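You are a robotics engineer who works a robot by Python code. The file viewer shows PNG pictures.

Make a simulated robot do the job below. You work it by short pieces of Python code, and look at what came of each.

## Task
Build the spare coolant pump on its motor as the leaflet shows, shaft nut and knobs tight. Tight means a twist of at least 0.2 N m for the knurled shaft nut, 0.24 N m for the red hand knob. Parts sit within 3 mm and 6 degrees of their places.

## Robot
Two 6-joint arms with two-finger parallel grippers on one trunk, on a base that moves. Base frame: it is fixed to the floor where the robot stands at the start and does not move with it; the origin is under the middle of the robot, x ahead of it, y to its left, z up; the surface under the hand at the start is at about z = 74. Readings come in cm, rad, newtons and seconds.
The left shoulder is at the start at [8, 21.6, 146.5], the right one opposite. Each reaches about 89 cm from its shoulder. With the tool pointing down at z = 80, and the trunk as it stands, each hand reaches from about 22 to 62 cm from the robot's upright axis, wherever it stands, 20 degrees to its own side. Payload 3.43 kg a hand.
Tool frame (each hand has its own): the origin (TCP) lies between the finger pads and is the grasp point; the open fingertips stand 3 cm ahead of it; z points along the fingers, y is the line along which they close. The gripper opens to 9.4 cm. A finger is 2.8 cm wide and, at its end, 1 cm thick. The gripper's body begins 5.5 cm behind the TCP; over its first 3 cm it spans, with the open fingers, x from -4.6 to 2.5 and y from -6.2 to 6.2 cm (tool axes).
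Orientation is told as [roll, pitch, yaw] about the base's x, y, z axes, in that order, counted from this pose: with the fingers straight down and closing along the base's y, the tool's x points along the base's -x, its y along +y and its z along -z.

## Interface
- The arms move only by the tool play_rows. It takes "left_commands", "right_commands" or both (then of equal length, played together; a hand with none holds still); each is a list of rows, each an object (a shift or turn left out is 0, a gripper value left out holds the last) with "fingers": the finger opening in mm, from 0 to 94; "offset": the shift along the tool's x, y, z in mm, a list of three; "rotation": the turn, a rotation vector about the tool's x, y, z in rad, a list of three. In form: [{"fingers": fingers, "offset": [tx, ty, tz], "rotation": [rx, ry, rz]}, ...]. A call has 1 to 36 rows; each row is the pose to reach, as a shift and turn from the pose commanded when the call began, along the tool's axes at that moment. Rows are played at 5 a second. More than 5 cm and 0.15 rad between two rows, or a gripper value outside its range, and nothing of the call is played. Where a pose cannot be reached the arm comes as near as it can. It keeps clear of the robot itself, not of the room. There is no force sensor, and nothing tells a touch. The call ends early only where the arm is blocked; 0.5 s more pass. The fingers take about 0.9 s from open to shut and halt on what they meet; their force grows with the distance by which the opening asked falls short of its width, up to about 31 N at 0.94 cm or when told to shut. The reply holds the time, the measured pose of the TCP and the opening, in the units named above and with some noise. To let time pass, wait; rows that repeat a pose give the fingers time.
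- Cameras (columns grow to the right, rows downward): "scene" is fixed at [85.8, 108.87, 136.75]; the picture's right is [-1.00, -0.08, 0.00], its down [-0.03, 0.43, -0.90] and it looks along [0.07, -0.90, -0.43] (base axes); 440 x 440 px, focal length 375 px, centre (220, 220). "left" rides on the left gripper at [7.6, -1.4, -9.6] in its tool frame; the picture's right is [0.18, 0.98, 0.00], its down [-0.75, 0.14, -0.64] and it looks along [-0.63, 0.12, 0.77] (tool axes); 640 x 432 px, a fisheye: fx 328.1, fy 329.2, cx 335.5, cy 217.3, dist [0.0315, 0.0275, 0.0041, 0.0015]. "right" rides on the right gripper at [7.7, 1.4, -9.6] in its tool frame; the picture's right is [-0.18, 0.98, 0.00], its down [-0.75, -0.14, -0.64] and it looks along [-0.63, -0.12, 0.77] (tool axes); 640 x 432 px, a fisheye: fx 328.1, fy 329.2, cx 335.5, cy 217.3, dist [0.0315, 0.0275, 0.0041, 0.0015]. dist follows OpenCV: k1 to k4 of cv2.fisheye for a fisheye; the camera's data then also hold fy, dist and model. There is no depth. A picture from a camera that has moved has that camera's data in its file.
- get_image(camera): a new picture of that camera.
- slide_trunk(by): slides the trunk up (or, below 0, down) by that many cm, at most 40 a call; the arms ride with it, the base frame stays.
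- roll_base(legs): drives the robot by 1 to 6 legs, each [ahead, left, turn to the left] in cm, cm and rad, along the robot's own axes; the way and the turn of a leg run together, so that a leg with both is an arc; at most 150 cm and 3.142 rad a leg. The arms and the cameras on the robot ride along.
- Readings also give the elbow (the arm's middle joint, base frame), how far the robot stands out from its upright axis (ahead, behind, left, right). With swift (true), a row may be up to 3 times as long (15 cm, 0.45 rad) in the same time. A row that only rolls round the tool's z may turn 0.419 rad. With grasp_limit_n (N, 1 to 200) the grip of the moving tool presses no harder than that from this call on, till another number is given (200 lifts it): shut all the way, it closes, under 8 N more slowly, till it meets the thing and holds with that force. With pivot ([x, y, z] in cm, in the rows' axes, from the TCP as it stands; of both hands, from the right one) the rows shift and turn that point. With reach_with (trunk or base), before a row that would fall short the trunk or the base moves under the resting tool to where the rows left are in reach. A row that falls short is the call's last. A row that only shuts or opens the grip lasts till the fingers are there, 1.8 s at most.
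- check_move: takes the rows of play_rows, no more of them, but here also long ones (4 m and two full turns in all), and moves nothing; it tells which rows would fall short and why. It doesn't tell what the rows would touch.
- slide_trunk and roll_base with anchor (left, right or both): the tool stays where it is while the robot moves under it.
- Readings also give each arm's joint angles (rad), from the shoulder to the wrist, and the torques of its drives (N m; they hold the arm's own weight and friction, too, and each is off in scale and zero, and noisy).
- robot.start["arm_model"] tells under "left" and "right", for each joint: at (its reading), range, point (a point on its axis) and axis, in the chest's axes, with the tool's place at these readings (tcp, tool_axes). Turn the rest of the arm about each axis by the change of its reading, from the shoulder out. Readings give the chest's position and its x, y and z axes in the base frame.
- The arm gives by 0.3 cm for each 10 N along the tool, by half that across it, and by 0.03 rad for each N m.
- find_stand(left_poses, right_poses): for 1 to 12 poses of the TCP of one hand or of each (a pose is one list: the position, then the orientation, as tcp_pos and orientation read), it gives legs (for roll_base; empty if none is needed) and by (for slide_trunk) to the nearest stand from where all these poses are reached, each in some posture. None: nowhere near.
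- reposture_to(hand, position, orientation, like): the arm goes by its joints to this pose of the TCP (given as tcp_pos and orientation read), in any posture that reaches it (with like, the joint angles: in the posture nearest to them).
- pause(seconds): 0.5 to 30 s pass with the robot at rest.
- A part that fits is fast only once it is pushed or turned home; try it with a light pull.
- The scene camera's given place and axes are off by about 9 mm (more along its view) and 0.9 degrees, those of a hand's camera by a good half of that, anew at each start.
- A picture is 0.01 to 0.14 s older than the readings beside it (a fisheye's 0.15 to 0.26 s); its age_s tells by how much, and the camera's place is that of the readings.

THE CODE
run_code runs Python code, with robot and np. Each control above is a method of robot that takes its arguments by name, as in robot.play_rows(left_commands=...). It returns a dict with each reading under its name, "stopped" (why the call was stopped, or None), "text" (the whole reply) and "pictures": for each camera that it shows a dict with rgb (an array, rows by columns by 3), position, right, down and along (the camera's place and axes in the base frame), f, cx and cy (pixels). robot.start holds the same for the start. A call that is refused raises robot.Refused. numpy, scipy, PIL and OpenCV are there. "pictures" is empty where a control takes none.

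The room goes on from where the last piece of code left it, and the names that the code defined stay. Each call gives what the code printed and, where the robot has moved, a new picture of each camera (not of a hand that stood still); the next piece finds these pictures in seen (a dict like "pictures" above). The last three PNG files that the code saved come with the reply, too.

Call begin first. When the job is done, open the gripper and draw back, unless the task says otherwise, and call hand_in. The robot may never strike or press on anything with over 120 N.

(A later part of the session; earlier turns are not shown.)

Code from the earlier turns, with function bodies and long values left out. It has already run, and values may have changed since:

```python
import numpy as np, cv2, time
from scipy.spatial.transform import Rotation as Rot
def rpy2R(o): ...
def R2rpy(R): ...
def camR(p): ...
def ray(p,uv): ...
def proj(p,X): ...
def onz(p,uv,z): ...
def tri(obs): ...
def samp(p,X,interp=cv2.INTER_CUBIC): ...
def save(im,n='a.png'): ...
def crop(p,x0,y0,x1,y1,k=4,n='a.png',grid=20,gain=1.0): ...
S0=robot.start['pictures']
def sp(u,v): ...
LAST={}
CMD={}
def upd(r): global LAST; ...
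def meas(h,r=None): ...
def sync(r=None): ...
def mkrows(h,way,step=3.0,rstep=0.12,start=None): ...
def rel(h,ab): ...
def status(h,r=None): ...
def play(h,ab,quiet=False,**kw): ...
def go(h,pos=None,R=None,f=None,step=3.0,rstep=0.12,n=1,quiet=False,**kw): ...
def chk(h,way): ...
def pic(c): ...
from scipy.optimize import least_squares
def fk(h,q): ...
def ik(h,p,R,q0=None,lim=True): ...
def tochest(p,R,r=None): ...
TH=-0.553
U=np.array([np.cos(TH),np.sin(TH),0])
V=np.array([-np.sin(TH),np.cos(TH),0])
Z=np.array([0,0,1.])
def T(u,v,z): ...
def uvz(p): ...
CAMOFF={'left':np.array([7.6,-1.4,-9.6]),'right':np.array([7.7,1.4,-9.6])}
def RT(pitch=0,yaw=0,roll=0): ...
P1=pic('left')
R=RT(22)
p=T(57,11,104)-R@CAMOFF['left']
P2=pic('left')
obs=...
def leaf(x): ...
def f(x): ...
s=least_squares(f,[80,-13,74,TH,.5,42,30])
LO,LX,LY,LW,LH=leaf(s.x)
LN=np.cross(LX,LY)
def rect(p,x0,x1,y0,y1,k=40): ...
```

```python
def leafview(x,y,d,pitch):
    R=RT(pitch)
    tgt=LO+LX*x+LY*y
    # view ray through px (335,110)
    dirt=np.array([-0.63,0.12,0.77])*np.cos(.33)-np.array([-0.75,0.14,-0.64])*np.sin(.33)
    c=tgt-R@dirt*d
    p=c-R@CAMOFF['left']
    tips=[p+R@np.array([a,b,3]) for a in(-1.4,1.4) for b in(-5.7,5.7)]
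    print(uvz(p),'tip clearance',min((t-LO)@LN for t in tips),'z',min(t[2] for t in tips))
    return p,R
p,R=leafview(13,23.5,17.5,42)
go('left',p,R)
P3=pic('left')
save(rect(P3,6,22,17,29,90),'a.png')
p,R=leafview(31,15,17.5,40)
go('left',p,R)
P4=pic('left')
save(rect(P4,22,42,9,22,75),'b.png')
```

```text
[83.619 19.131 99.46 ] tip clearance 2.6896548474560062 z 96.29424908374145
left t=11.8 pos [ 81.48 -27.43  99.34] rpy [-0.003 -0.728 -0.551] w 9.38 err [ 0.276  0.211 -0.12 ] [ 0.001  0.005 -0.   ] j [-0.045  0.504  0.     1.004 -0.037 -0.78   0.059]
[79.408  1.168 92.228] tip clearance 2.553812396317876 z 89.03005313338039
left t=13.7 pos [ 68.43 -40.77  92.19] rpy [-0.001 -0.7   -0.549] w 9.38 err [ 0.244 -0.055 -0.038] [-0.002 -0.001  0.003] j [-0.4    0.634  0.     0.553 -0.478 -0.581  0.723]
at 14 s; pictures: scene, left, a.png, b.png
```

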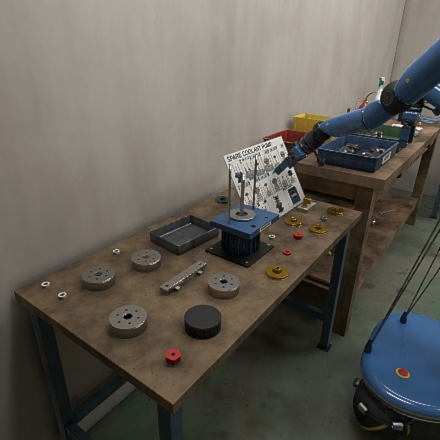

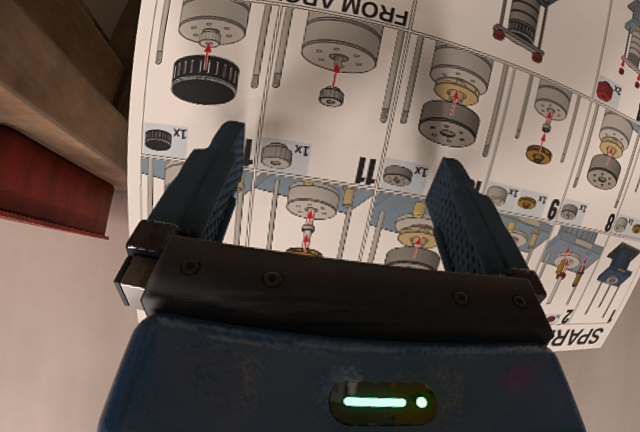

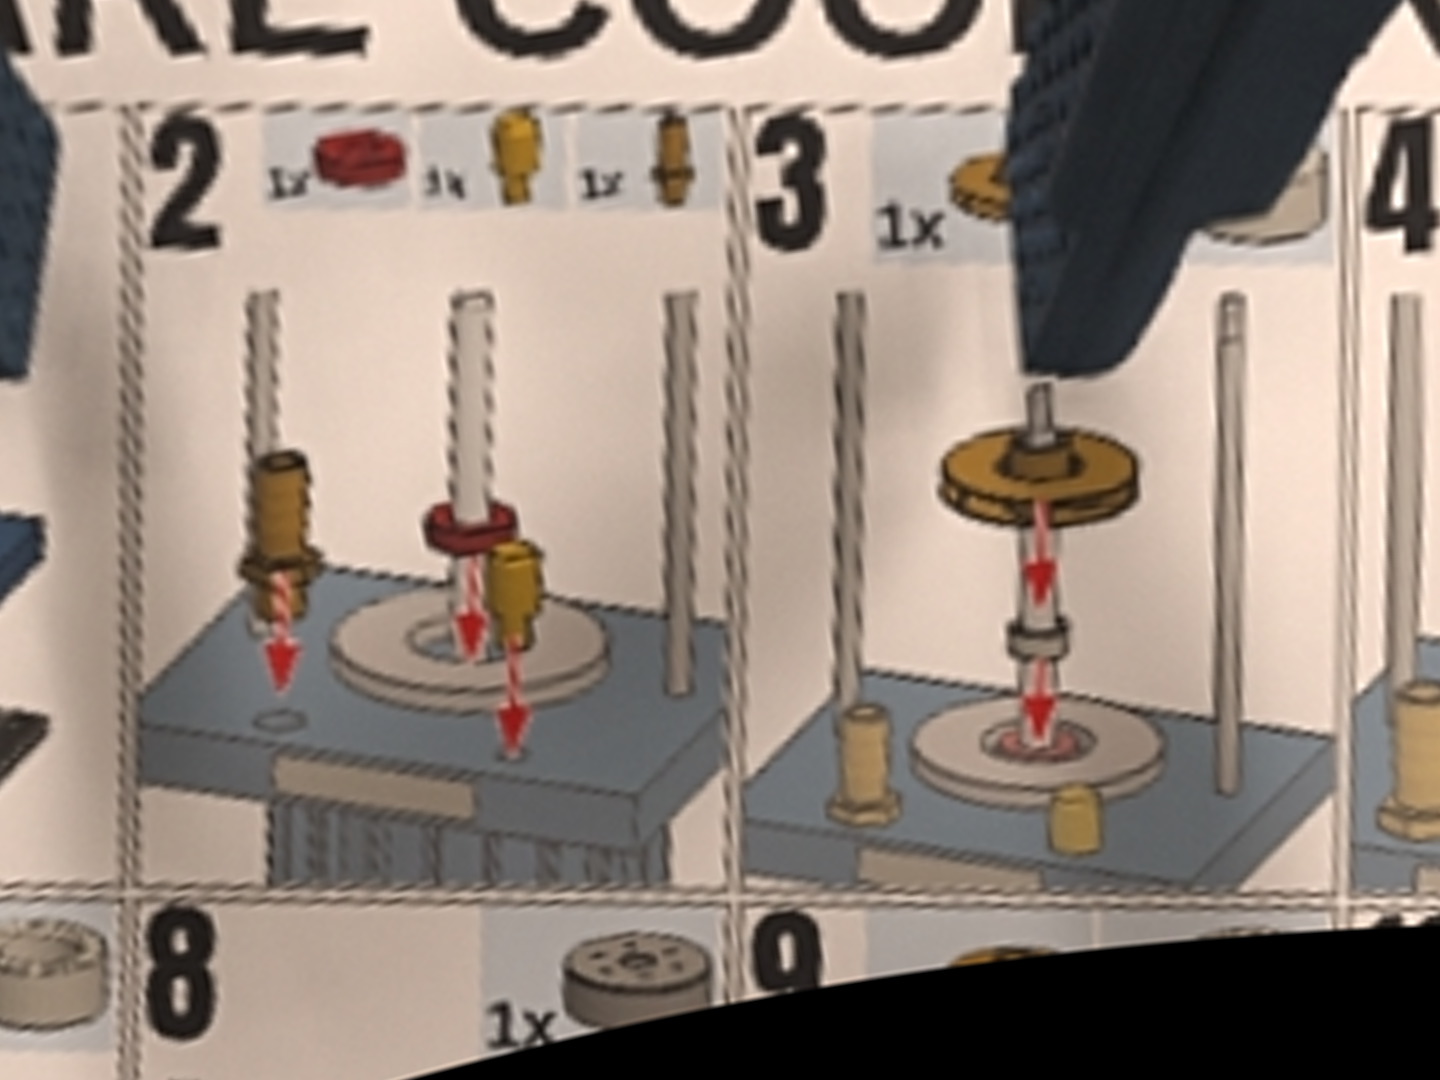

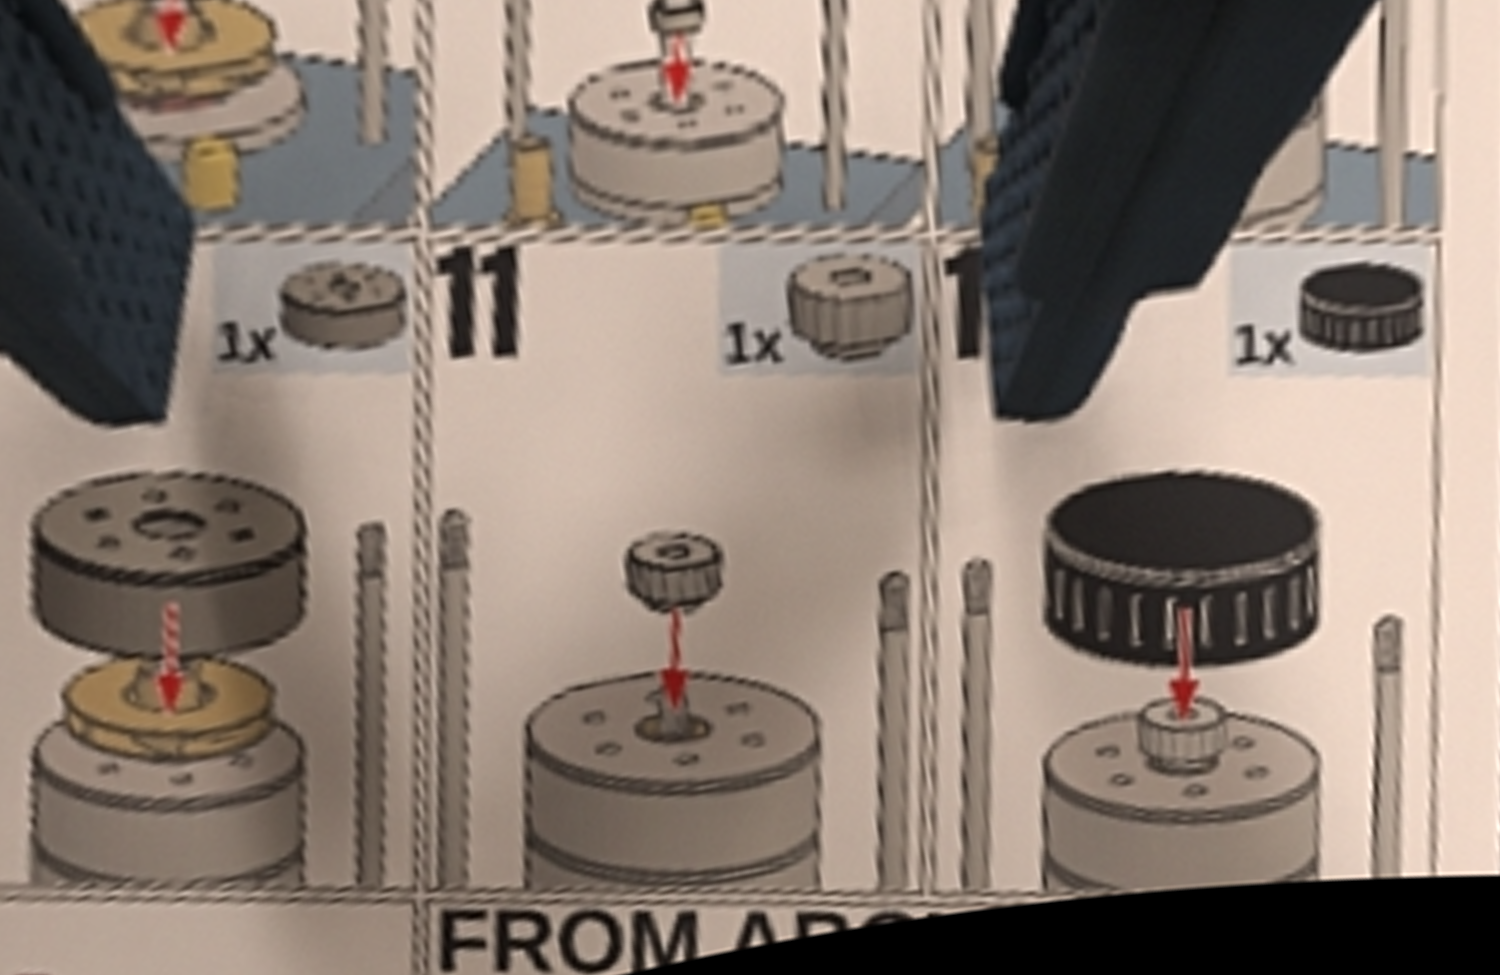

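```python
p,R=leafview(22,9,20,30)
go('left',p,R)
P5=pic('left')
save(rect(P5,14,42,0,11,55),'b.png')
p,R=leafview(8,7,19,25)
go('left',p,R)
P6=pic('left')
save(rect(P6,0,16,0,11,90),'a.png')
```

```text
[75.647 10.023 89.099] tip clearance 4.297740666098276 z 85.80106276769135
left t=15.0 pos [ 69.94 -31.11  88.89] rpy [-0.003 -0.524 -0.548] w 9.38 err [ 0.303  0.094 -0.209] [-0.002  0.001  0.003] j [-0.237  0.471  0.     0.799 -0.168 -0.764  0.328]
[76.205 24.099 86.996] tip clearance 2.9000330561520085 z 83.68555261539422
left t=16.6 pos [ 77.63 -19.48  86.85] rpy [ 0.002 -0.433 -0.557] w 9.38 err [ 0.126  0.039 -0.146] [ 0.003  0.002 -0.003] j [ 0.051  0.541  0.     0.634  0.033 -0.742 -0.075]
at 17 s; pictures: scene, left, b.png, a.png
```

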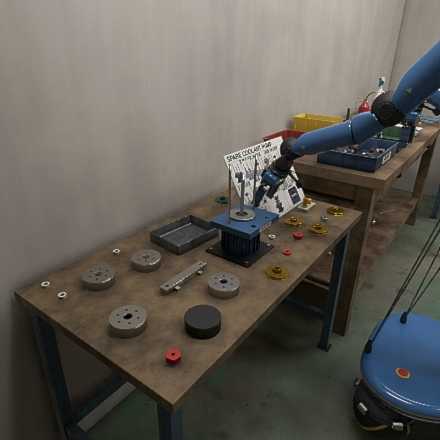

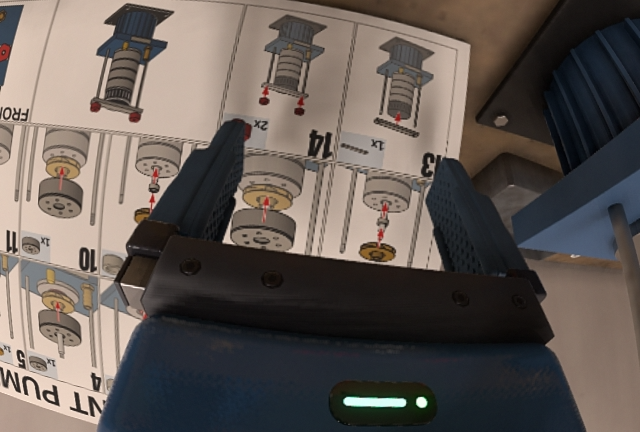

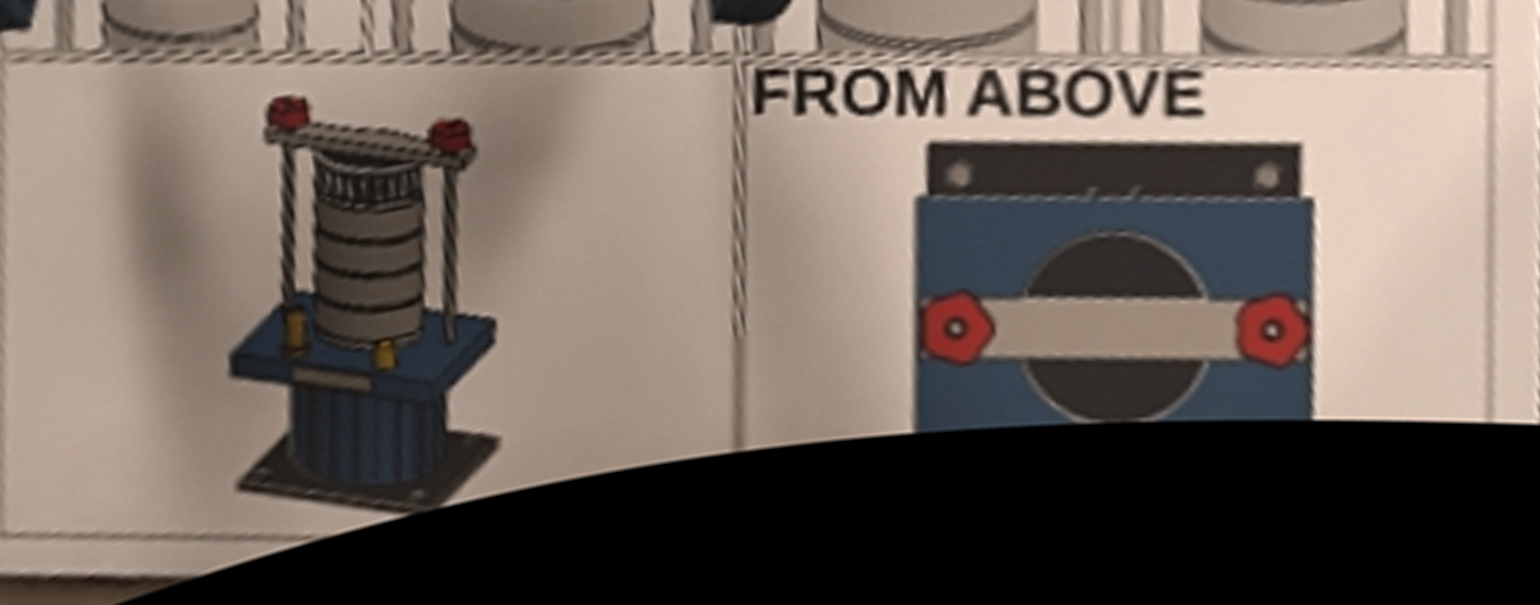

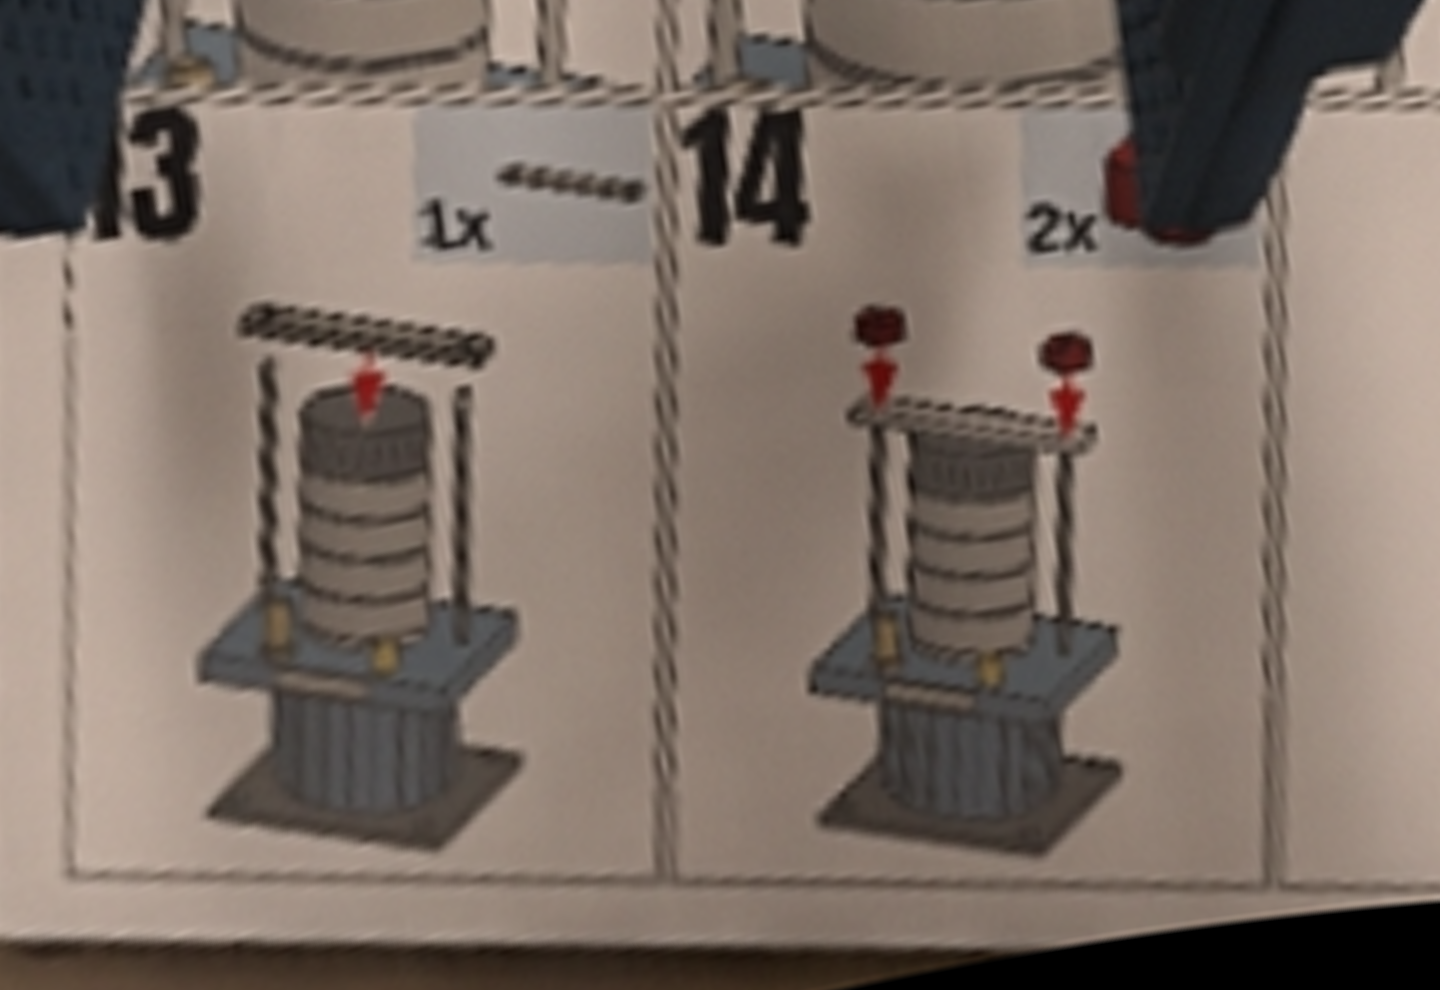

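```python
go('left',T(62,16,92),RT(0))
A=[];t0=time.time()
for i in range(12):
    r=upd(robot.pause(seconds=0.5)); p=pic('left')
    A.append(np.r_[r['left_tcp_pos'],r['left_orientation'],p['position'],r['left_joint angles'],r['chest position']])
A=np.array(A); print(A); print(A.std(0)); print(time.time()-t0)
print(CMD['left'][0], A[:,:6].mean(0))
```

```text
left t=18.3 pos [ 61.3  -19.02  92.02] rpy [ 0.003 -0.004 -0.553] w 9.38 err [ 0.137 -0.07   0.02 ] [ 0.    -0.005  0.   ] j [-0.129  0.253  0.     1.318 -0.003 -1.569  0.127]
[[ 61.34  -19.01   92.      0.001  -0.002  -0.553  54.01  -15.99  101.51   -0.127   0.255   0.      1.314  -0.002  -1.569   0.126   8.53   -5.28  150.32 ]
 [ 61.22  -18.95   91.96    0.001  -0.002  -0.553  54.04  -15.99  101.5    -0.127   0.255   0.      1.314  -0.002  -1.569   0.126   8.57   -5.28  150.32 ]
 [ 61.22  -18.95   91.96    0.001  -0.002  -0.553  54.04  -15.99  101.5    -0.127   0.255   0.      1.314  -0.002  -1.569   0.126   8.57   -5.28  150.32 ]
 [ 61.21  -18.95   91.96    0.001  -0.002  -0.553  54.03  -15.99  101.5    -0.127   0.255   0.      1.314  -0.002  -1.569   0.126   8.56   -5.28  150.32 ]
 [ 61.21  -18.95   91.96    0.001  -0.002  -0.553  54.03  -15.99  101.5    -0.127   0.255   0.      1.314  -0.002  -1.569   0.126   8.56   -5.28  150.32 ]
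 [ 61.21  -18.95   91.96    0.001  -0.002  -0.553  54.03  -15.99  101.5    -0.127   0.255   0.      1.314  -0.002  -1.569   0.126   8.56   -5.28  150.32 ]
 [ 61.21  -18.95   91.96    0.001  -0.002  -0.553  54.03  -15.99  101.5    -0.127   0.255   0.      1.314  -0.002  -1.569   0.126   8.56   -5.28  150.32 ]
 [ 61.21  -18.95   91.96    0.001  -0.002  -0.553  54.03  -15.99  101.5    -0.127   0.255   0.      1.314  -0.002  -1.569   0.126   8.56   -5.28  150.32 ]
 [ 61.21  -18.95   91.96    0.001  -0.002  -0.553  54.03  -15.99  101.5    -0.127   0.255   0.      1.314  -0.002  -1.569   0.126   8.56   -5.28  150.32 ]
 [ 61.21  -18.95   91.96    0.001  -0.002  -0.553  54.03  -15.99  101.5    -0.127   0.255   0.      1.314  -0.002  -1.569   0.126   8.56   -5.28  150.32 ]
 [ 61.21  -18.95   91.96    0.001  -0.002  -0.553  54.03  -15.99  101.5    -0.127   0.255   0.      1.314  -0.002  -1.569   0.126   8.56   -5.28  150.32 ]
 [ 61.21  -18.95   91.96    0.001  -0.002  -0.553  54.03  -15.99  101.5    -0.127   0.255   0.      1.314  -0.002  -1.569   0.126   8.56   -5.28  150.32 ]]
[0.036 0.017 0.011 0.    0.    0.    0.007 0.    0.003 0.    0.    0.    0.    0.    0.    0.    0.01  0.    0.   ]
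15.792179346084595
[ 61.163 -18.95   92.   ] [ 61.223 -18.955  91.963   0.001  -0.002  -0.553]
at 24 s; pictures: scene, left
```

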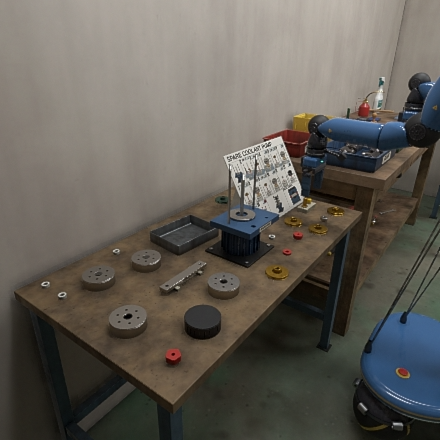

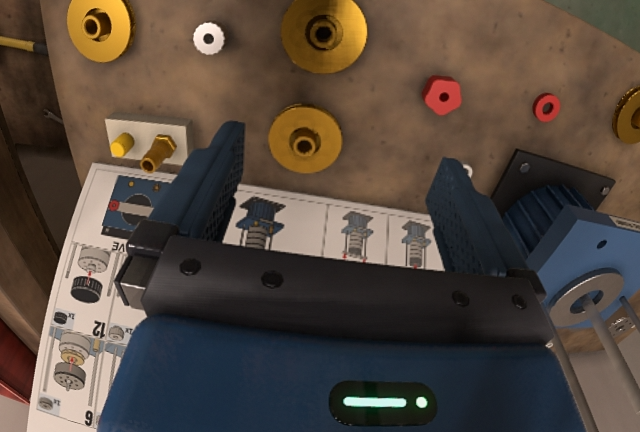

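```python
def snap(c,wait=0.5):
    if wait: upd(robot.pause(seconds=wait))
    p=pic(c)
    if c!='scene':
        p['tcp']=meas(c); p['cmd']=(CMD[c][0].copy(),CMD[c][1].copy()); p['w']=LAST[c+'_gripper_width']; p['q']=np.array(LAST[c+'_joint angles'])
        p['chest']=(np.array(LAST['chest position']),np.array(LAST['chest axes']).T)
    return p
CALL=[]
poses=[(62,16,92,0,0,0),(66,8,86,0,0,0),(66,20,86,0,0,0),(64,14,88,0,40,0),(62,16,88,0,80,0),(60,14,96,10,40,0),(64,12,88,0,-40,0),(62,8,88,0,-80,0),(60,10,96,10,-40,0),(62,14,88,20,0,0),(66,14,92,-10,0,0),(62,20,92,0,0,.3),(62,8,92,0,0,-.3),(56,14,100,10,0,0)]
for u,v,z,pi,ya,ro in poses:
    go('left',T(u,v,z),RT(pi,ya,ro),quiet=True)
    p=snap('left'); CALL.append(p)
    q,Q=p['cmd']; m,M=p['tcp']
    print(m-q, Q.T@(p['position']-q), M.T@(p['position']-m), Rot.from_matrix(Q.T@camR(p)).as_rotvec(), Rot.from_matrix(M.T@camR(p)).as_rotvec())
save(np.vstack([np.hstack([cv2.resize(p['rgb'],(400,270)) for p in (CALL+CALL)[i*4:i*4+4]]) for i in range(4)]))
```

```text
[ 0.047 -0.    -0.04 ] [ 7.616 -1.223 -9.5  ] [ 7.637 -1.238 -9.557] [-0.581 -0.482  1.326] [-0.579 -0.481  1.326]
[ 0.155 -0.022 -0.27 ] [ 7.694 -1.214 -9.43 ] [ 7.825 -1.263 -9.712] [-0.582 -0.481  1.326] [-0.579 -0.482  1.323]
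[ 0.212 -0.073 -0.09 ] [ 7.55  -1.338 -9.4  ] [ 7.758 -1.395 -9.498] [-0.582 -0.483  1.325] [-0.581 -0.482  1.324]
[ 0.196  0.132 -0.16 ] [ 7.491 -1.44  -9.6  ] [ 7.741 -1.522 -9.734] [-0.58  -0.475  1.328] [-0.581 -0.48   1.325]
[ 0.067 -0.06  -0.02 ] [ 7.504 -1.483 -9.53 ] [ 7.494 -1.313 -9.569] [-0.584 -0.479  1.323] [-0.579 -0.482  1.329]
[ 0.019  0.061 -0.14 ] [ 7.43  -1.457 -9.494] [ 7.447 -1.424 -9.64 ] [-0.585 -0.477  1.321] [-0.58  -0.483  1.325]
[ 0.146  0.044 -0.02 ] [ 7.709 -1.097 -9.5  ] [ 7.733 -1.267 -9.502] [-0.578 -0.483  1.326] [-0.581 -0.484  1.326]
[-0.001  0.047 -0.16 ] [ 7.875 -1.378 -9.49 ] [ 7.851 -1.358 -9.634] [-0.579 -0.482  1.327] [-0.58  -0.484  1.327]
[ 0.13   0.075 -0.16 ] [ 7.689 -1.165 -9.418] [ 7.638 -1.321 -9.564] [-0.579 -0.482  1.323] [-0.581 -0.482  1.325]
[ 0.038  0.102 -0.01 ] [ 7.616 -1.014 -9.381] [ 7.591 -1.169 -9.378] [-0.576 -0.484  1.326] [-0.58  -0.481  1.325]
[ 0.084 -0.057 -0.16 ] [ 7.586 -1.36  -9.578] [ 7.727 -1.275 -9.718] [-0.584 -0.477  1.32 ] [-0.581 -0.482  1.326]
[ 0.076  0.036 -0.03 ] [ 7.675 -1.218 -9.484] [ 7.763 -1.292 -9.497] [-0.576 -0.48   1.324] [-0.582 -0.482  1.327]
[ 0.039  0.027 -0.02 ] [ 7.703 -1.209 -9.602] [ 7.729 -1.199 -9.609] [-0.585 -0.48   1.326] [-0.581 -0.484  1.326]
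[0.143 0.04  0.01 ] [ 7.568 -1.272 -9.519] [ 7.693 -1.41  -9.503] [-0.579 -0.481  1.324] [-0.583 -0.481  1.324]
at 52 s; pictures: scene, left, a.png
```

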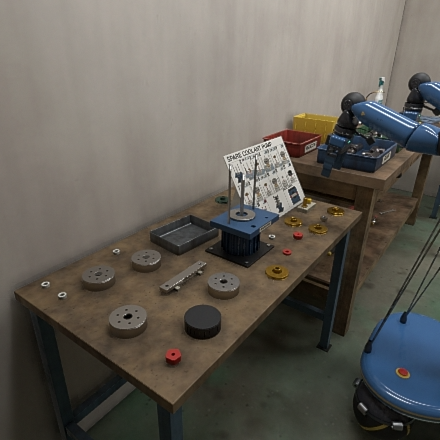

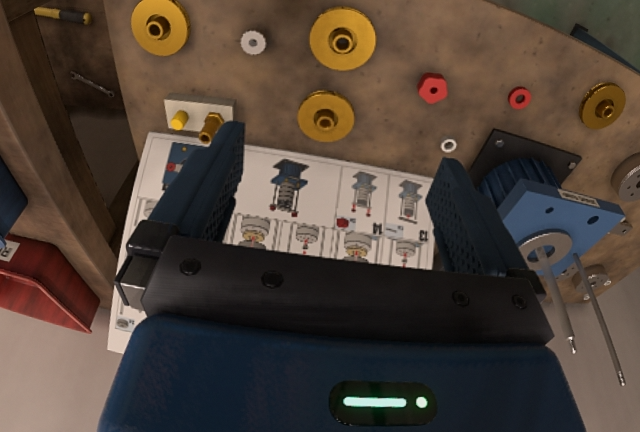

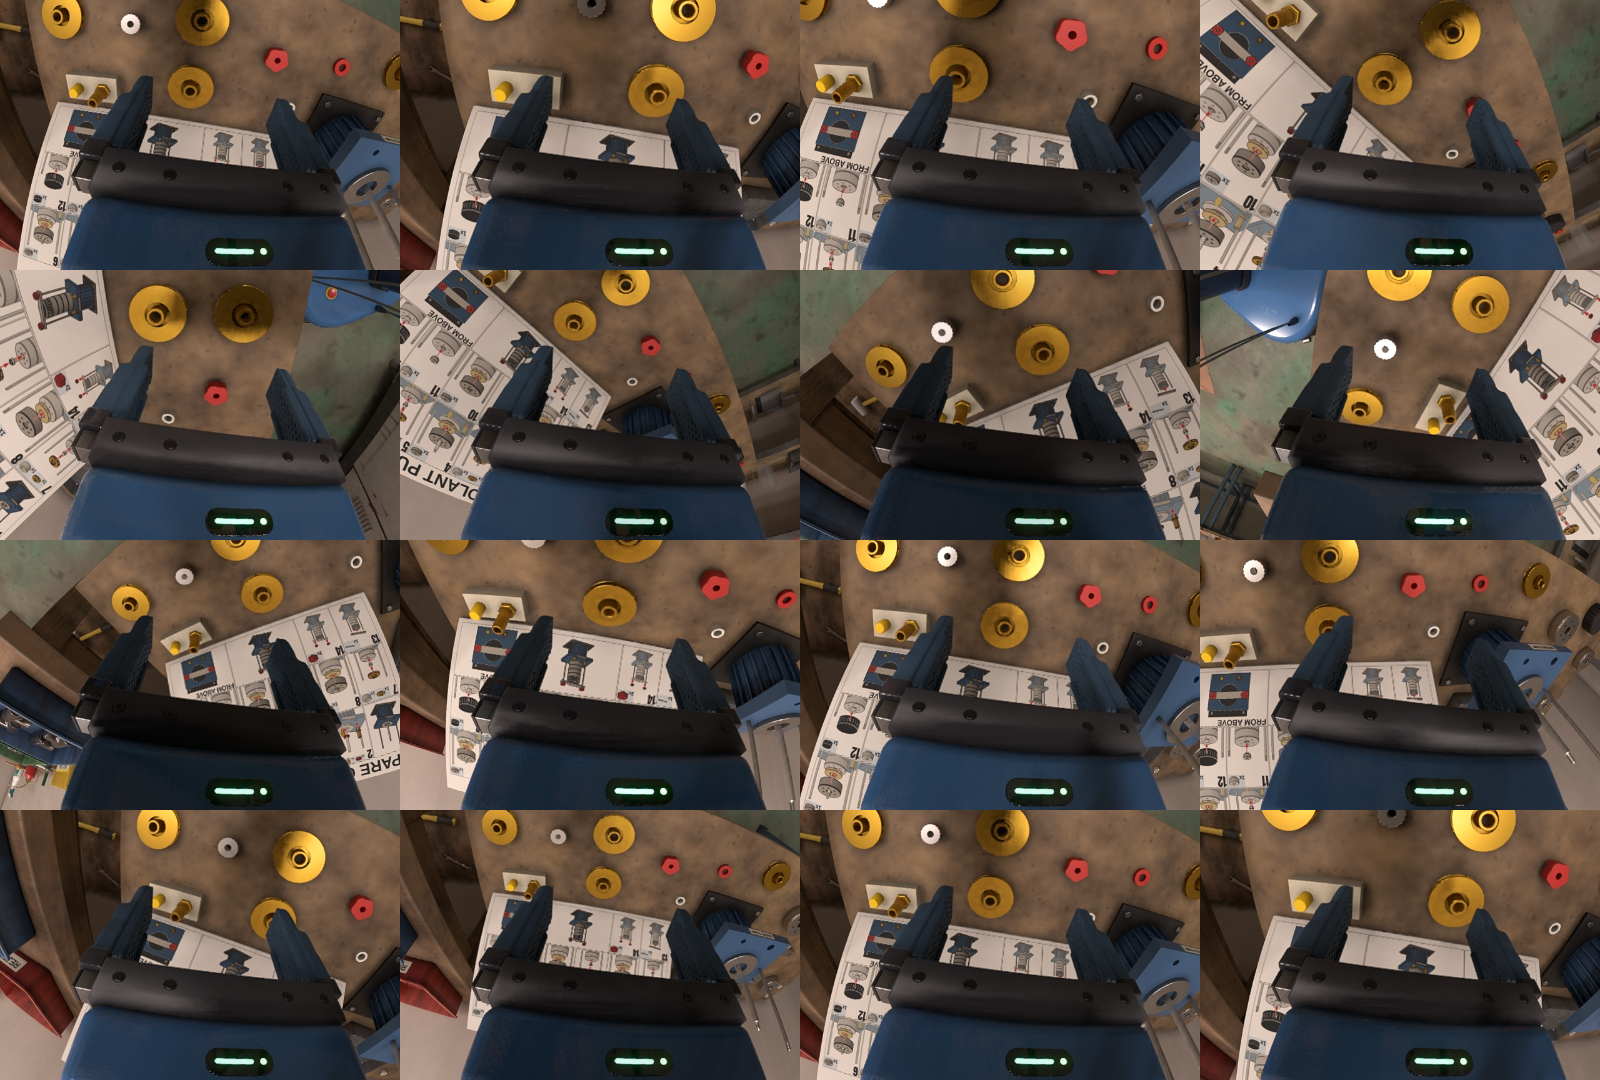

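```python
lib4=r'''
from scipy.sparse import lil_matrix
def mkmask(poly):
    m=np.full((432,640),255,np.uint8); cv2.fillPoly(m,[np.array(poly,np.int32)],0); m=cv2.erode(m,np.ones((9,9),np.uint8)); m[:2]=0;m[-2:]=0;m[:,:2]=0;m[:,-2:]=0; return m
MASK={'left':mkmask([(222,120),(246,120),(244,185),(228,240),(440,266),(424,198),(440,155),(460,156),(495,200),(545,275),(556,340),(590,432),(97,432),(135,320),(113,280),(125,225),(150,212),(192,152)]),
 'right':mkmask([(218,157),(235,158),(251,200),(237,270),(456,240),(436,180),(432,122),(450,120),(490,152),(545,222),(558,250),(552,315),(599,432),(96,432),(126,345),(130,280),(185,195)])}
def withpose(p,pos,R):
    q=dict(p); q['position']=np.array(pos); q['right'],q['down'],q['along']=R[:,0],R[:,1],R[:,2]; return q
def planeimg(p,o,ex,ey,xs,ys):
    X=o+xs[None,:,None]*ex+ys[:,None,None]*ey
    uv=proj(p,X.reshape(-1,3)).reshape(X.shape[:2]+(2,)).astype(np.float32)
    if 'gray' not in p: p['gray']=cv2.cvtColor(p['rgb'],cv2.COLOR_RGB2GRAY).astype(np.float32)
    g=cv2.remap(p['gray'],uv[...,0],uv[...,1],cv2.INTER_CUBIC)
    m=cv2.remap(p.get('mask',MASK[p['cam']]),uv[...,0],uv[...,1],cv2.INTER_NEAREST)
    return g,m
def tracks(views,o,ex,ey,x0,x1,y0,y1,k=12,half=18,srch=10,stride=1.5,thr=0.85,excl=None,sig=(1.0,6),minsd=0.01):
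    xs=np.arange(x0,x1,1/k); ys=np.arange(y0,y1,1/k); ims=[]
    n=np.cross(ex,ey)
    for p in views:
        g,m=planeimg(p,o,ex,ey,xs,ys)
        g=np.log(np.maximum(g,0)+10); mm=(m>0).astype(np.float32)
        if excl is not None: mm*=excl(p,o+xs[None,:,None]*ex+ys[:,None,None]*ey)
        bl=lambda s: cv2.GaussianBlur(g*mm,(0,0),s)/(cv2.GaussianBlur(mm,(0,0),s)+1e-6)
        ims.append((((bl(sig[0])-bl(sig[1]))*mm).astype(np.float32),mm))
    out=[]; st=int(stride*k); b=half+srch
    for j in range(b,len(ys)-b-1,st):
        for i in range(b,len(xs)-b-1,st):
            X=o+xs[i]*ex+ys[j]*ey
            vis=[a for a,(g,m) in enumerate(ims) if m[j-half-3:j+half+4,i-half-3:i+half+4].min()>0]
            sc={}
            for a in vis:
                d=X-views[a]['position']; r=np.linalg.norm(d); c=abs(d@n)/r
                if c>.45 and 328/r*c>4.5: sc[a]=c/r
            if len(sc)<3: continue
            a0=max(sc,key=sc.get); t=ims[a0][0][j-half:j+half+1,i-half:i+half+1]
            gx,gy=np.gradient(t); ev=np.linalg.eigvalsh([[np.mean(gx*gx),np.mean(gx*gy)],[np.mean(gx*gy),np.mean(gy*gy)]])
            if t.std()<minsd or ev[0]<.25*ev[1]: continue
            ob=[(a0,proj(views[a0],X)[0])]
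            for a in sc:
                if a==a0: continue
                c=cv2.matchTemplate(ims[a][0][j-b:j+b+1,i-b:i+b+1],t,cv2.TM_CCOEFF_NORMED)
                y,x=np.unravel_index(c.argmax(),c.shape)
                if c[y,x]<thr or x in(0,2*srch) or y in(0,2*srch): continue
                g=np.array([(c[y,x+1]-c[y,x-1])/2,(c[y+1,x]-c[y-1,x])/2]); hxy=(c[y+1,x+1]+c[y-1,x-1]-c[y+1,x-1]-c[y-1,x+1])/4
                H=np.array([[c[y,x+1]+c[y,x-1]-2*c[y,x],hxy],[hxy,c[y+1,x]+c[y-1,x]-2*c[y,x]]])
                d=-np.linalg.solve(H,g)
                if np.abs(d).max()>1: continue
                ob.append((a,proj(views[a],X+ex*(x-srch+d[0])/k+ey*(y-srch+d[1])/k)[0]))
            if len(ob)>=3: out.append((X,ob))
    return out
def projc(p,d):
    r=np.hypot(d[:,0],d[:,1]); t=np.arctan2(r,d[:,2]); k=p['dist']; t2=t*t
    td=t*(1+k[0]*t2+k[1]*t2**2+k[2]*t2**3+k[3]*t2**4); s=td/np.maximum(r,1e-12)
    return np.stack([p['cx']+p['f']*d[:,0]*s,p['cy']+p['fy']*d[:,1]*s],1)
def BA(views,trk,sp=0.08,sr=0.002,px=0.4,it=12,mount0=None):
    """views carry the given camera pose. true = given * mount(cam frame) * perturb"""
    nv=len(views); cams=sorted(set(p['cam'] for p in views)); ci=np.array([cams.index(p['cam']) for p in views])
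    P=np.array([p['position'] for p in views]); RR=np.array([camR(p) for p in views])
    vi=np.array([a for X,ob in trk for a,uv in ob]); pi=np.array([n for n,(X,ob) in enumerate(trk) for _ in ob]); UV=np.array([uv for X,ob in trk for a,uv in ob])
    nc=len(cams); npt=len(trk)
    x=np.r_[np.zeros(6*nc+6*nv),np.array([X for X,ob in trk]).ravel()]
    def poses(x):
        m=x[:6*nc].reshape(nc,6)[ci]; d=x[6*nc:6*nc+6*nv].reshape(nv,6)
        return P+np.einsum('nij,nj->ni',RR,m[:,:3])+d[:,:3], Rot.from_rotvec(d[:,3:]).as_matrix()@RR@Rot.from_rotvec(m[:,3:]).as_matrix()
    def res(x):
        p,R=poses(x); X=x[6*nc+6*nv:].reshape(-1,3)
        return (projc(views[0],np.einsum('nji,nj->ni',R[vi],X[pi]-p[vi]))-UV)/px
    import scipy.sparse as ss, scipy.sparse.linalg as sl
    pw=np.r_[np.tile([1/1.,1/1.,1/1.,30,30,30],nc),np.tile([1/sp]*3+[1/sr]*3,nv),np.full(3*npt,1e-3)]
    x00=x.copy(); N=len(vi); rows=np.arange(2*N)
    for k in range(it):
        r=res(x); w=1/np.sqrt(1+(r**2).sum(1)/ (4 if k>2 else 100)); 
        I=[];J=[];D=[]
        for off,cnt,dim,idx in((0,nc,6,ci[vi]),(6*nc,nv,6,vi),(6*nc+6*nv,npt,3,pi)):
            for d in range(dim):
                e=np.zeros_like(x); e[off+d:off+cnt*dim:dim]=1e-5
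                I.append(rows); J.append(np.repeat(off+idx*dim+d,2)); D.append(((res(x+e)-r)/1e-5*w[:,None]).ravel())
        Jm=ss.csr_matrix((np.concatenate(D),(np.concatenate(I),np.concatenate(J))),shape=(2*N,len(x)))
        H=(Jm.T@Jm+ss.diags(pw**2)).tocsc(); g=Jm.T@(r*w[:,None]).ravel()+pw**2*(x-x00)
        x=x-sl.spsolve(H,g)
    r=res(x)*px; p,R=poses(x)
    lu=sl.splu(H); E=np.zeros((len(x),6*nc)); E[:6*nc]=np.eye(6*nc); sd=np.sqrt(np.diag(lu.solve(E)[:6*nc]))
    return dict(mount={c:x[6*i:6*i+6] for i,c in enumerate(cams)},sd=sd,d=x[6*nc:6*nc+6*nv].reshape(nv,6),X=x[6*nc+6*nv:].reshape(-1,3),r=r,views=[withpose(v,p[i],R[i]) for i,v in enumerate(views)],vi=vi,pi=pi)
'''
open('lib4.py','w').write(lib4); exec(lib4)
views=CALL+[P1,P2,P3,P4,P5,P6]
def exclT(p,X):
    uv=proj(p,X.reshape(-1,3)).reshape(X.shape[:2]+(2,)).astype(np.float32)
    c=cv2.remap(cv2.GaussianBlur(p['rgb'],(0,0),1),uv[...,0],uv[...,1],cv2.INTER_LINEAR).astype(float)+1
    rg=c[...,0]/c[...,1]; gb=c[...,1]/c[...,2]
    ok=((rg>1.17)&(rg<1.55)&(gb>1.12)&(gb<1.6)&(c[...,0]>35)&(c[...,0]<190)).astype(np.uint8)
    ok=cv2.morphologyEx(ok,cv2.MORPH_CLOSE,np.ones((3,3),np.uint8))
    return cv2.erode(ok,np.ones((7,7),np.uint8))
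t0=time.time()
tl=tracks(views,LO,LX,LY,0,42,0,30,srch=14,stride=2,thr=.8,minsd=.04)
tt=tracks(views,T(0,0,73.5),U,V,52,76,-10,50,srch=12,stride=1.5,thr=.75,excl=exclT,sig=(1.5,8),half=15)
print(len(tl),len(tt),time.time()-t0)
B=BA(views,tl+tt); print(B['mount'],B['sd']); print(np.median(np.abs(B['r']))); print(np.c_[B['d'][:,:3],B['d'][:,3:]*1000]); print(np.bincount(B['vi']))
print(np.percentile(B['X'][len(tl):,2],[10,25,50,75,90]))
```

```text
146 161 1.7603669166564941
{'left': array([-0.355,  0.577, -1.046,  0.001,  0.004,  0.002])} [0.041 0.059 0.054 0.001 0.001 0.001]
0.058343016421574134
[[ 0.005 -0.017 -0.003  0.565  0.087  0.611]
 [ 0.054  0.017  0.049 -0.952 -0.23   0.472]
 [ 0.019  0.006  0.072  1.155  1.156 -0.363]
 [ 0.02   0.096 -0.06   0.548 -0.048 -0.486]
 [ 0.012 -0.02  -0.019 -1.042  0.803  1.502]
 [-0.063  0.056 -0.051  0.346  1.407 -1.166]
 [-0.072  0.033  0.01  -0.158  1.164  0.897]
 [ 0.045 -0.024 -0.043 -0.183 -1.198  1.495]
 [-0.017  0.053 -0.023  0.93  -0.314  0.918]
 [-0.126 -0.015  0.135 -0.545 -0.369 -0.115]
 [-0.047  0.055 -0.045 -0.428  0.005 -0.567]
 [ 0.031 -0.064 -0.006  0.596  0.626  1.025]
 [ 0.    -0.041  0.018  0.01   0.34   1.278]
 [ 0.054 -0.011  0.012  0.786  0.413  1.126]
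 [-0.042 -0.018 -0.073  1.093  0.878 -0.427]
 [ 0.075 -0.006  0.23  -1.356 -6.745 -2.227]
 [ 0.014 -0.031 -0.083 -0.261  0.704 -0.619]
 [ 0.057  0.072  0.027  0.103 -0.094 -0.465]
 [-0.054 -0.118 -0.083 -0.799 -0.756 -2.219]
 [ 0.034 -0.021 -0.065 -0.622  0.073 -0.495]]
[136  72 110  85  60 140  64  48 104  81 131 145  88 167  56  92  21  50  63  56]
[73.954 73.975 74.004 74.036 74.082]
at 52 s; pictures: none, as the robot has not moved
```

```python
def handeye(vs,key):
    t=np.array([p[key][1].T@(p['position']-p[key][0]) for p in vs]); Rm=Rot.from_matrix(np.array([p[key][1].T@camR(p) for p in vs])).mean().as_matrix()
    return t.mean(0),Rm,t.std(0)
vs=B['views'][:14]
for k in('tcp','cmd'): print(k,handeye(vs,k))
print('given',handeye(CALL,'tcp'))
HE={'left':handeye(vs,'tcp')[:2]}
def tool_of(p):
    t,Rm=HE[p['cam']]; R=camR(p)@Rm.T; return p['position']-R@t,R
for p in vs:
    a,A=tool_of(p); c,C=p['chest']; fp,fR=fk('left',p['q']); fp=c+C@fp
    print(uvz(a-p['cmd'][0]),Rot.from_matrix(A@p['cmd'][1].T).as_rotvec()*1000,'|',uvz(a-p['tcp'][0]),Rot.from_matrix(A@p['tcp'][1].T).as_rotvec()*1000,'|',uvz(a-fp))
```

```text
tcp (array([  7.852,  -1.704, -10.757]), array([[ 0.185, -0.755, -0.629],
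       [ 0.983,  0.14 ,  0.122],
       [-0.004, -0.641,  0.767]]), array([0.098, 0.063, 0.071]))
cmd (array([  7.784,  -1.664, -10.672]), array([[ 0.186, -0.755, -0.629],
       [ 0.982,  0.14 ,  0.123],
       [-0.005, -0.641,  0.768]]), array([0.114, 0.108, 0.047]))
given (array([ 7.688, -1.318, -9.58 ]), array([[ 0.184, -0.753, -0.631],
       [ 0.983,  0.141,  0.118],
       [ 0.   , -0.642,  0.766]]), array([0.112, 0.092, 0.098]))
[ 0.095  0.085 -0.082] [ 0.082 -0.782  0.09 ] | [ 0.055  0.061 -0.042] [0.281 1.446 0.089] | [-0.031 -0.006 -0.031]
[ 0.048  0.147 -0.095] [-0.385 -1.372  0.262] | [-0.095  0.084  0.175] [-2.412  1.057  2.258] | [-0.057 -0.011 -0.04 ]
[ 0.158 -0.008 -0.108] [ 0.078 -0.675 -0.307] | [-0.061 -0.057 -0.018] [0.604 0.175 0.693] | [-0.031 -0.046 -0.091]
[ 0.143  0.123 -0.077] [ 3.679  5.539 -0.898] | [ 0.046 -0.092  0.083] [1.288 1.147 0.239] | [ 0.16  -0.019 -0.004]
[ 0.155  0.146 -0.071] [1.829 2.359 4.743] | [ 0.066  0.162 -0.051] [-1.663  1.434 -1.993] | [0.218 0.051 0.026]
[ 0.156  0.127 -0.101] [3.138 1.708 5.291] | [0.172 0.065 0.039] [-0.682  0.6   -1.269] | [ 0.1    0.039 -0.056]
[ 0.017  0.142 -0.085] [-0.472  3.564 -0.487] | [-0.084  0.028 -0.065] [-1.742  1.037 -0.618] | [-0.011 -0.041 -0.031]
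[-0.046  0.186 -0.147] [ 1.156 -0.624 -0.318] | [-0.021  0.146  0.013] [-0.703  0.115 -0.581] | [-0.105  0.042 -0.092]
[ 0.077  0.14  -0.192] [-0.043  1.398  1.956] | [ 0.005  0.007 -0.032] [ 0.073 -0.639  1.171] | [-0.011  0.029 -0.116]
[ 0.045  0.166 -0.036] [-2.615  1.879 -3.129] | [ 0.066  0.06  -0.026] [-0.252  0.34  -0.103] | [-0.047 -0.035 -0.075]
[ 0.032  0.048 -0.062] [ 3.384 -2.441  4.964] | [-0.07   0.053  0.098] [-0.216 -0.78  -1.342] | [-0.015 -0.013 -0.009]
[ 0.03   0.082 -0.112] [-0.327  4.529  2.963] | [-0.015  0.011 -0.082] [ 1.508 -0.119 -1.046] | [ 0.048 -0.038 -0.072]
[0.026 0.12  0.008] [ 2.592 -3.139  1.768] | [0.008 0.076 0.028] [-2.189 -1.369  0.766] | [ 0.041  0.013 -0.005]
[ 0.165  0.073 -0.052] [0.232 2.317 2.265] | [ 0.064 -0.037 -0.062] [ 1.421 -1.39   2.781] | [ 0.145  0.008 -0.016]
at 52 s; pictures: none, as the robot has not moved
```

```python
MOUNT={'left':B['mount']['left']}
VS=B['views']
def fix(p):
    m=MOUNT[p['cam']]; R=camR(p)
    return withpose(p,p['position']+R@m[:3],R@Rot.from_rotvec(m[3:]).as_matrix())
def zoom(p,X,half=3.5,N=400,up=None):
    X=np.array(X,float); d=X-p['position']; d/=np.linalg.norm(d)
    up=Z if up is None else up
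    if abs(d@up)>.97: up=U
    ex=np.cross(d,up); ex/=np.linalg.norm(ex); ey=np.cross(d,ex)
    s=np.linspace(-half,half,N)
    return samp(p,X+s[None,:,None]*ex+s[:,None,None]*ey)
def ortho(p,X,half=3.5,N=400):
    s=np.linspace(-half,half,N)
    return samp(p,np.array(X,float)-s[None,:,None]*V-s[:,None,None]*U)
def gam(im,g=1.4): return (255*(im/255.)**(1/g)).astype(np.uint8)
def grid(ims,nc):
    ims=list(ims)
    while len(ims)%nc: ims.append(ims[0]*0)
    return np.vstack([np.hstack(ims[i:i+nc]) for i in range(0,len(ims),nc)])
p=VS[0]
for n,uv,z in [('impA',(95,23),75.8),('impB',(323,33),75.8),('impC',(304,146),75.8),('nut',(208,38),75.5),('knob',(444,97),76),('seal',(547,107),74.6),('plug',(118,147),77.5),('nip',(148,165),79)]:
    print(n,uvz(onz(p,uv,z)))
print(uvz(onz(VS[13],(449,145),74.8)),uvz(onz(VS[13],(603,105),75)))
g=lambda uv,z: onz(p,uv,z)[0]
ims=[zoom(VS[i],g((304,146),75.8)) for i in(1,2,9,6)]+[zoom(VS[i],g((208,38),75.5),2) for i in(6,7,11)]+[zoom(VS[2],g((444,97),76),2.5)]+[zoom(VS[i],g((140,148),77),4) for i in(1,2,7,9)]
save(gam(grid(ims,4),1.2))
```

```text
impA [[58.781 -5.632 75.8  ]]
impB [[58.207 14.254 75.8  ]]
impC [[68.483 14.241 75.8  ]]
nut [[59.796  4.978 75.5  ]]
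knob [[61.223 25.312 76.   ]]
seal [[59.47  36.878 74.6  ]]
plug [[70.076 -3.816 77.5  ]]
nip [[70.695  0.19  79.   ]]
[[68.744 30.806 74.8  ]] [[55.979 49.245 75.   ]]
at 52 s; pictures: a.png
```

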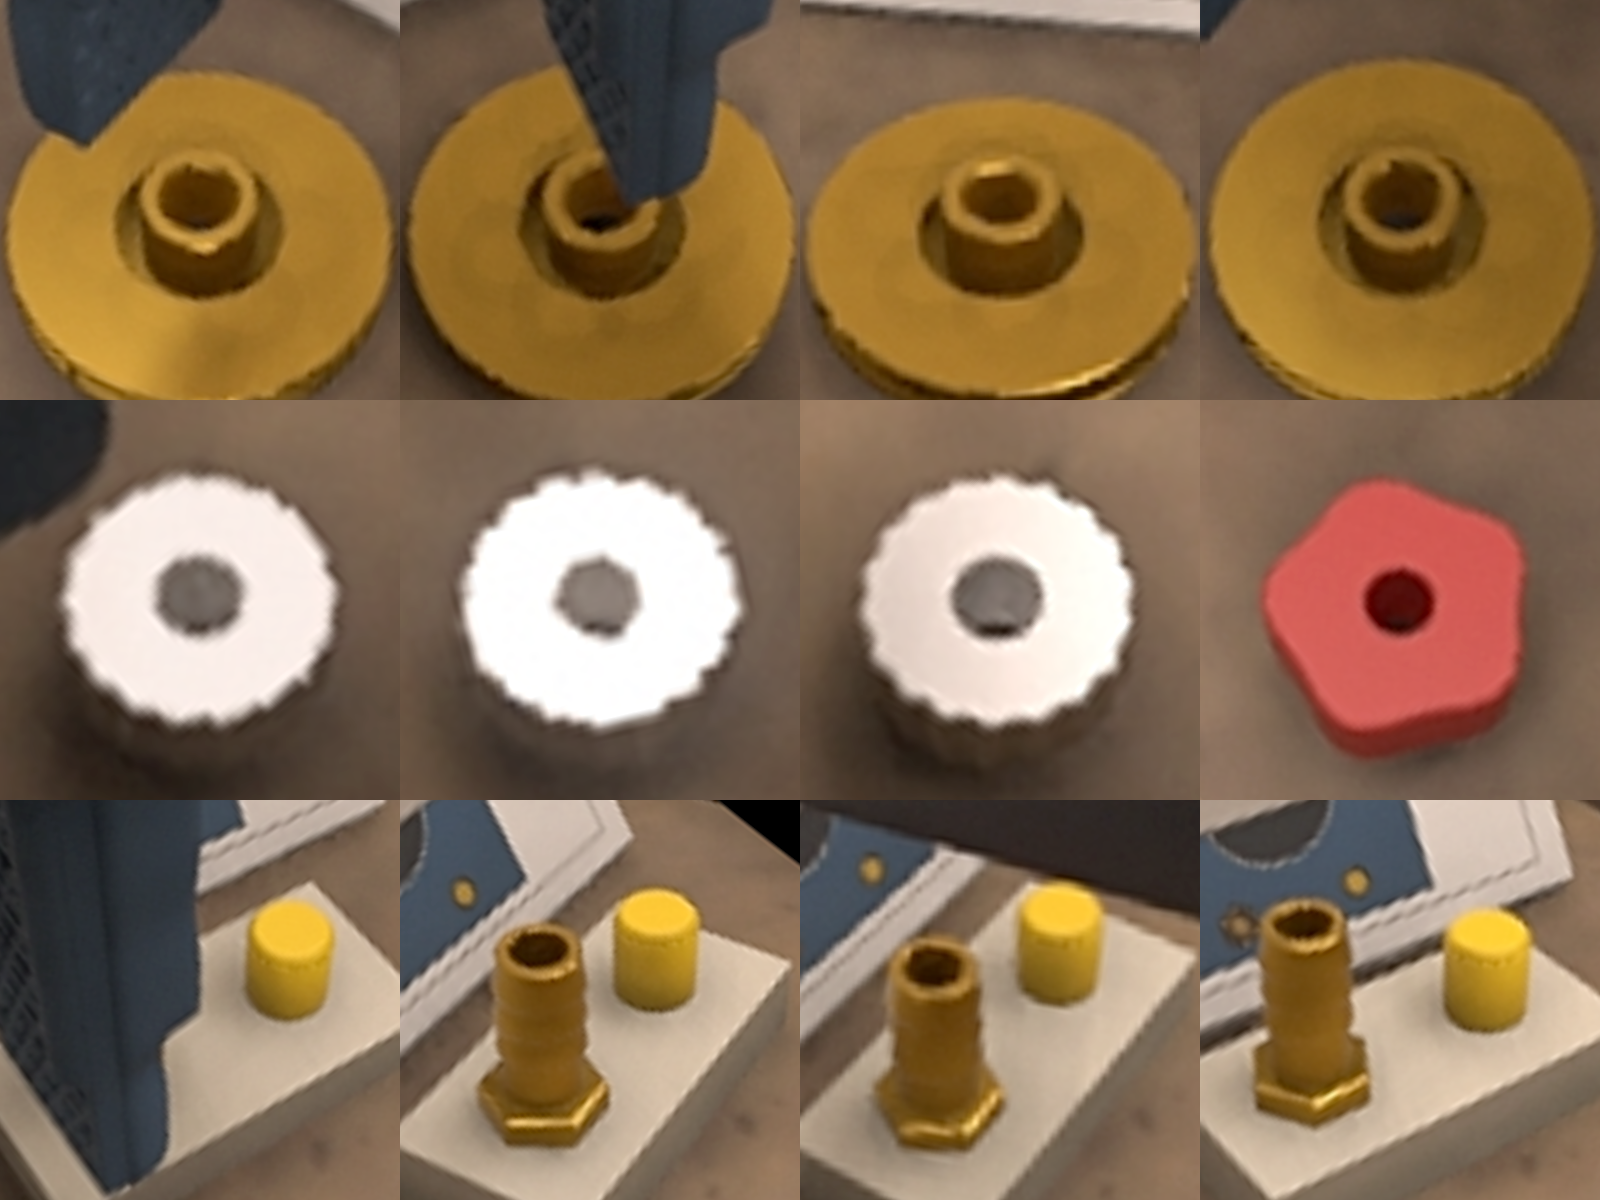

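```python
go('left',T(48,22,102),RT(0))
def base_uv():
    c=np.array(LAST['chest position']); C=np.array(LAST['chest axes']); return uvz(c),np.arctan2(C[0][1],C[0][0])
def drive(u,v,th=None):
    c,h=base_uv(); th=TH if th is None else th
    d=T(u,v,0)-T(c[0],c[1],0)
    a=d@np.array([np.cos(h),np.sin(h),0]); l=d@np.array([-np.sin(h),np.cos(h),0])
    dth=th-h
    if abs(dth)>0.02:
        r=upd(robot.roll_base(legs=[[float(a),float(l),0],[0,0,float(dth)]]))
    else: r=upd(robot.roll_base(legs=[[float(a),float(l),float(dth)]]))
    if r['stopped']: print('STOPPED',r['text'][:500])
    upd(robot.pause(seconds=.5)); sync(); print('base',base_uv(),r['stands out'])
def trunk(z):
    c,h=base_uv(); r=upd(robot.slide_trunk(by=float(z-c[2])))
    if r['stopped']: print('STOPPED',r['text'][:500])
    upd(robot.pause(seconds=.5)); sync(); print('base',base_uv())
drive(12,38)
CALR=[]
poses=[(56,14,100,10,0,0),(62,16,92,0,0,0),(66,8,86,0,0,0),(66,20,86,0,0,0),(64,14,88,0,40,0),(62,16,88,0,80,0),(60,14,96,10,40,0),(64,12,88,0,-40,0),(62,8,88,0,-80,0),(60,10,96,10,-40,0),(62,14,88,25,0,0),(66,14,92,-12,0,0),(62,20,92,0,0,.3),(62,8,92,0,0,-.3),(64,14,96,40,0,0),(58,22,98,10,20,0)]
for u,v,z,pi,ya,ro in poses:
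    go('right',T(u,v,z),RT(pi,ya,ro),quiet=True)
    CALR.append(snap('right'))
save(grid([cv2.resize(p['rgb'],(400,270)) for p in CALR],4))
```

```text
left t=53.5 pos [ 52.59  -6.55 101.89] rpy [-0.003  0.    -0.553] w 9.38 err [ 0.189 -0.059 -0.11 ] [-0.003  0.002 -0.   ] j [ 0.014 -0.119  0.     2.077  0.002 -1.958 -0.016]
base (array([ 12.172,  37.644, 150.35 ]), np.float64(-0.5556314303082377)) [42.9, 36.9, 35.6, 36.8]
at 91 s; pictures: scene, right, left, a.png
```

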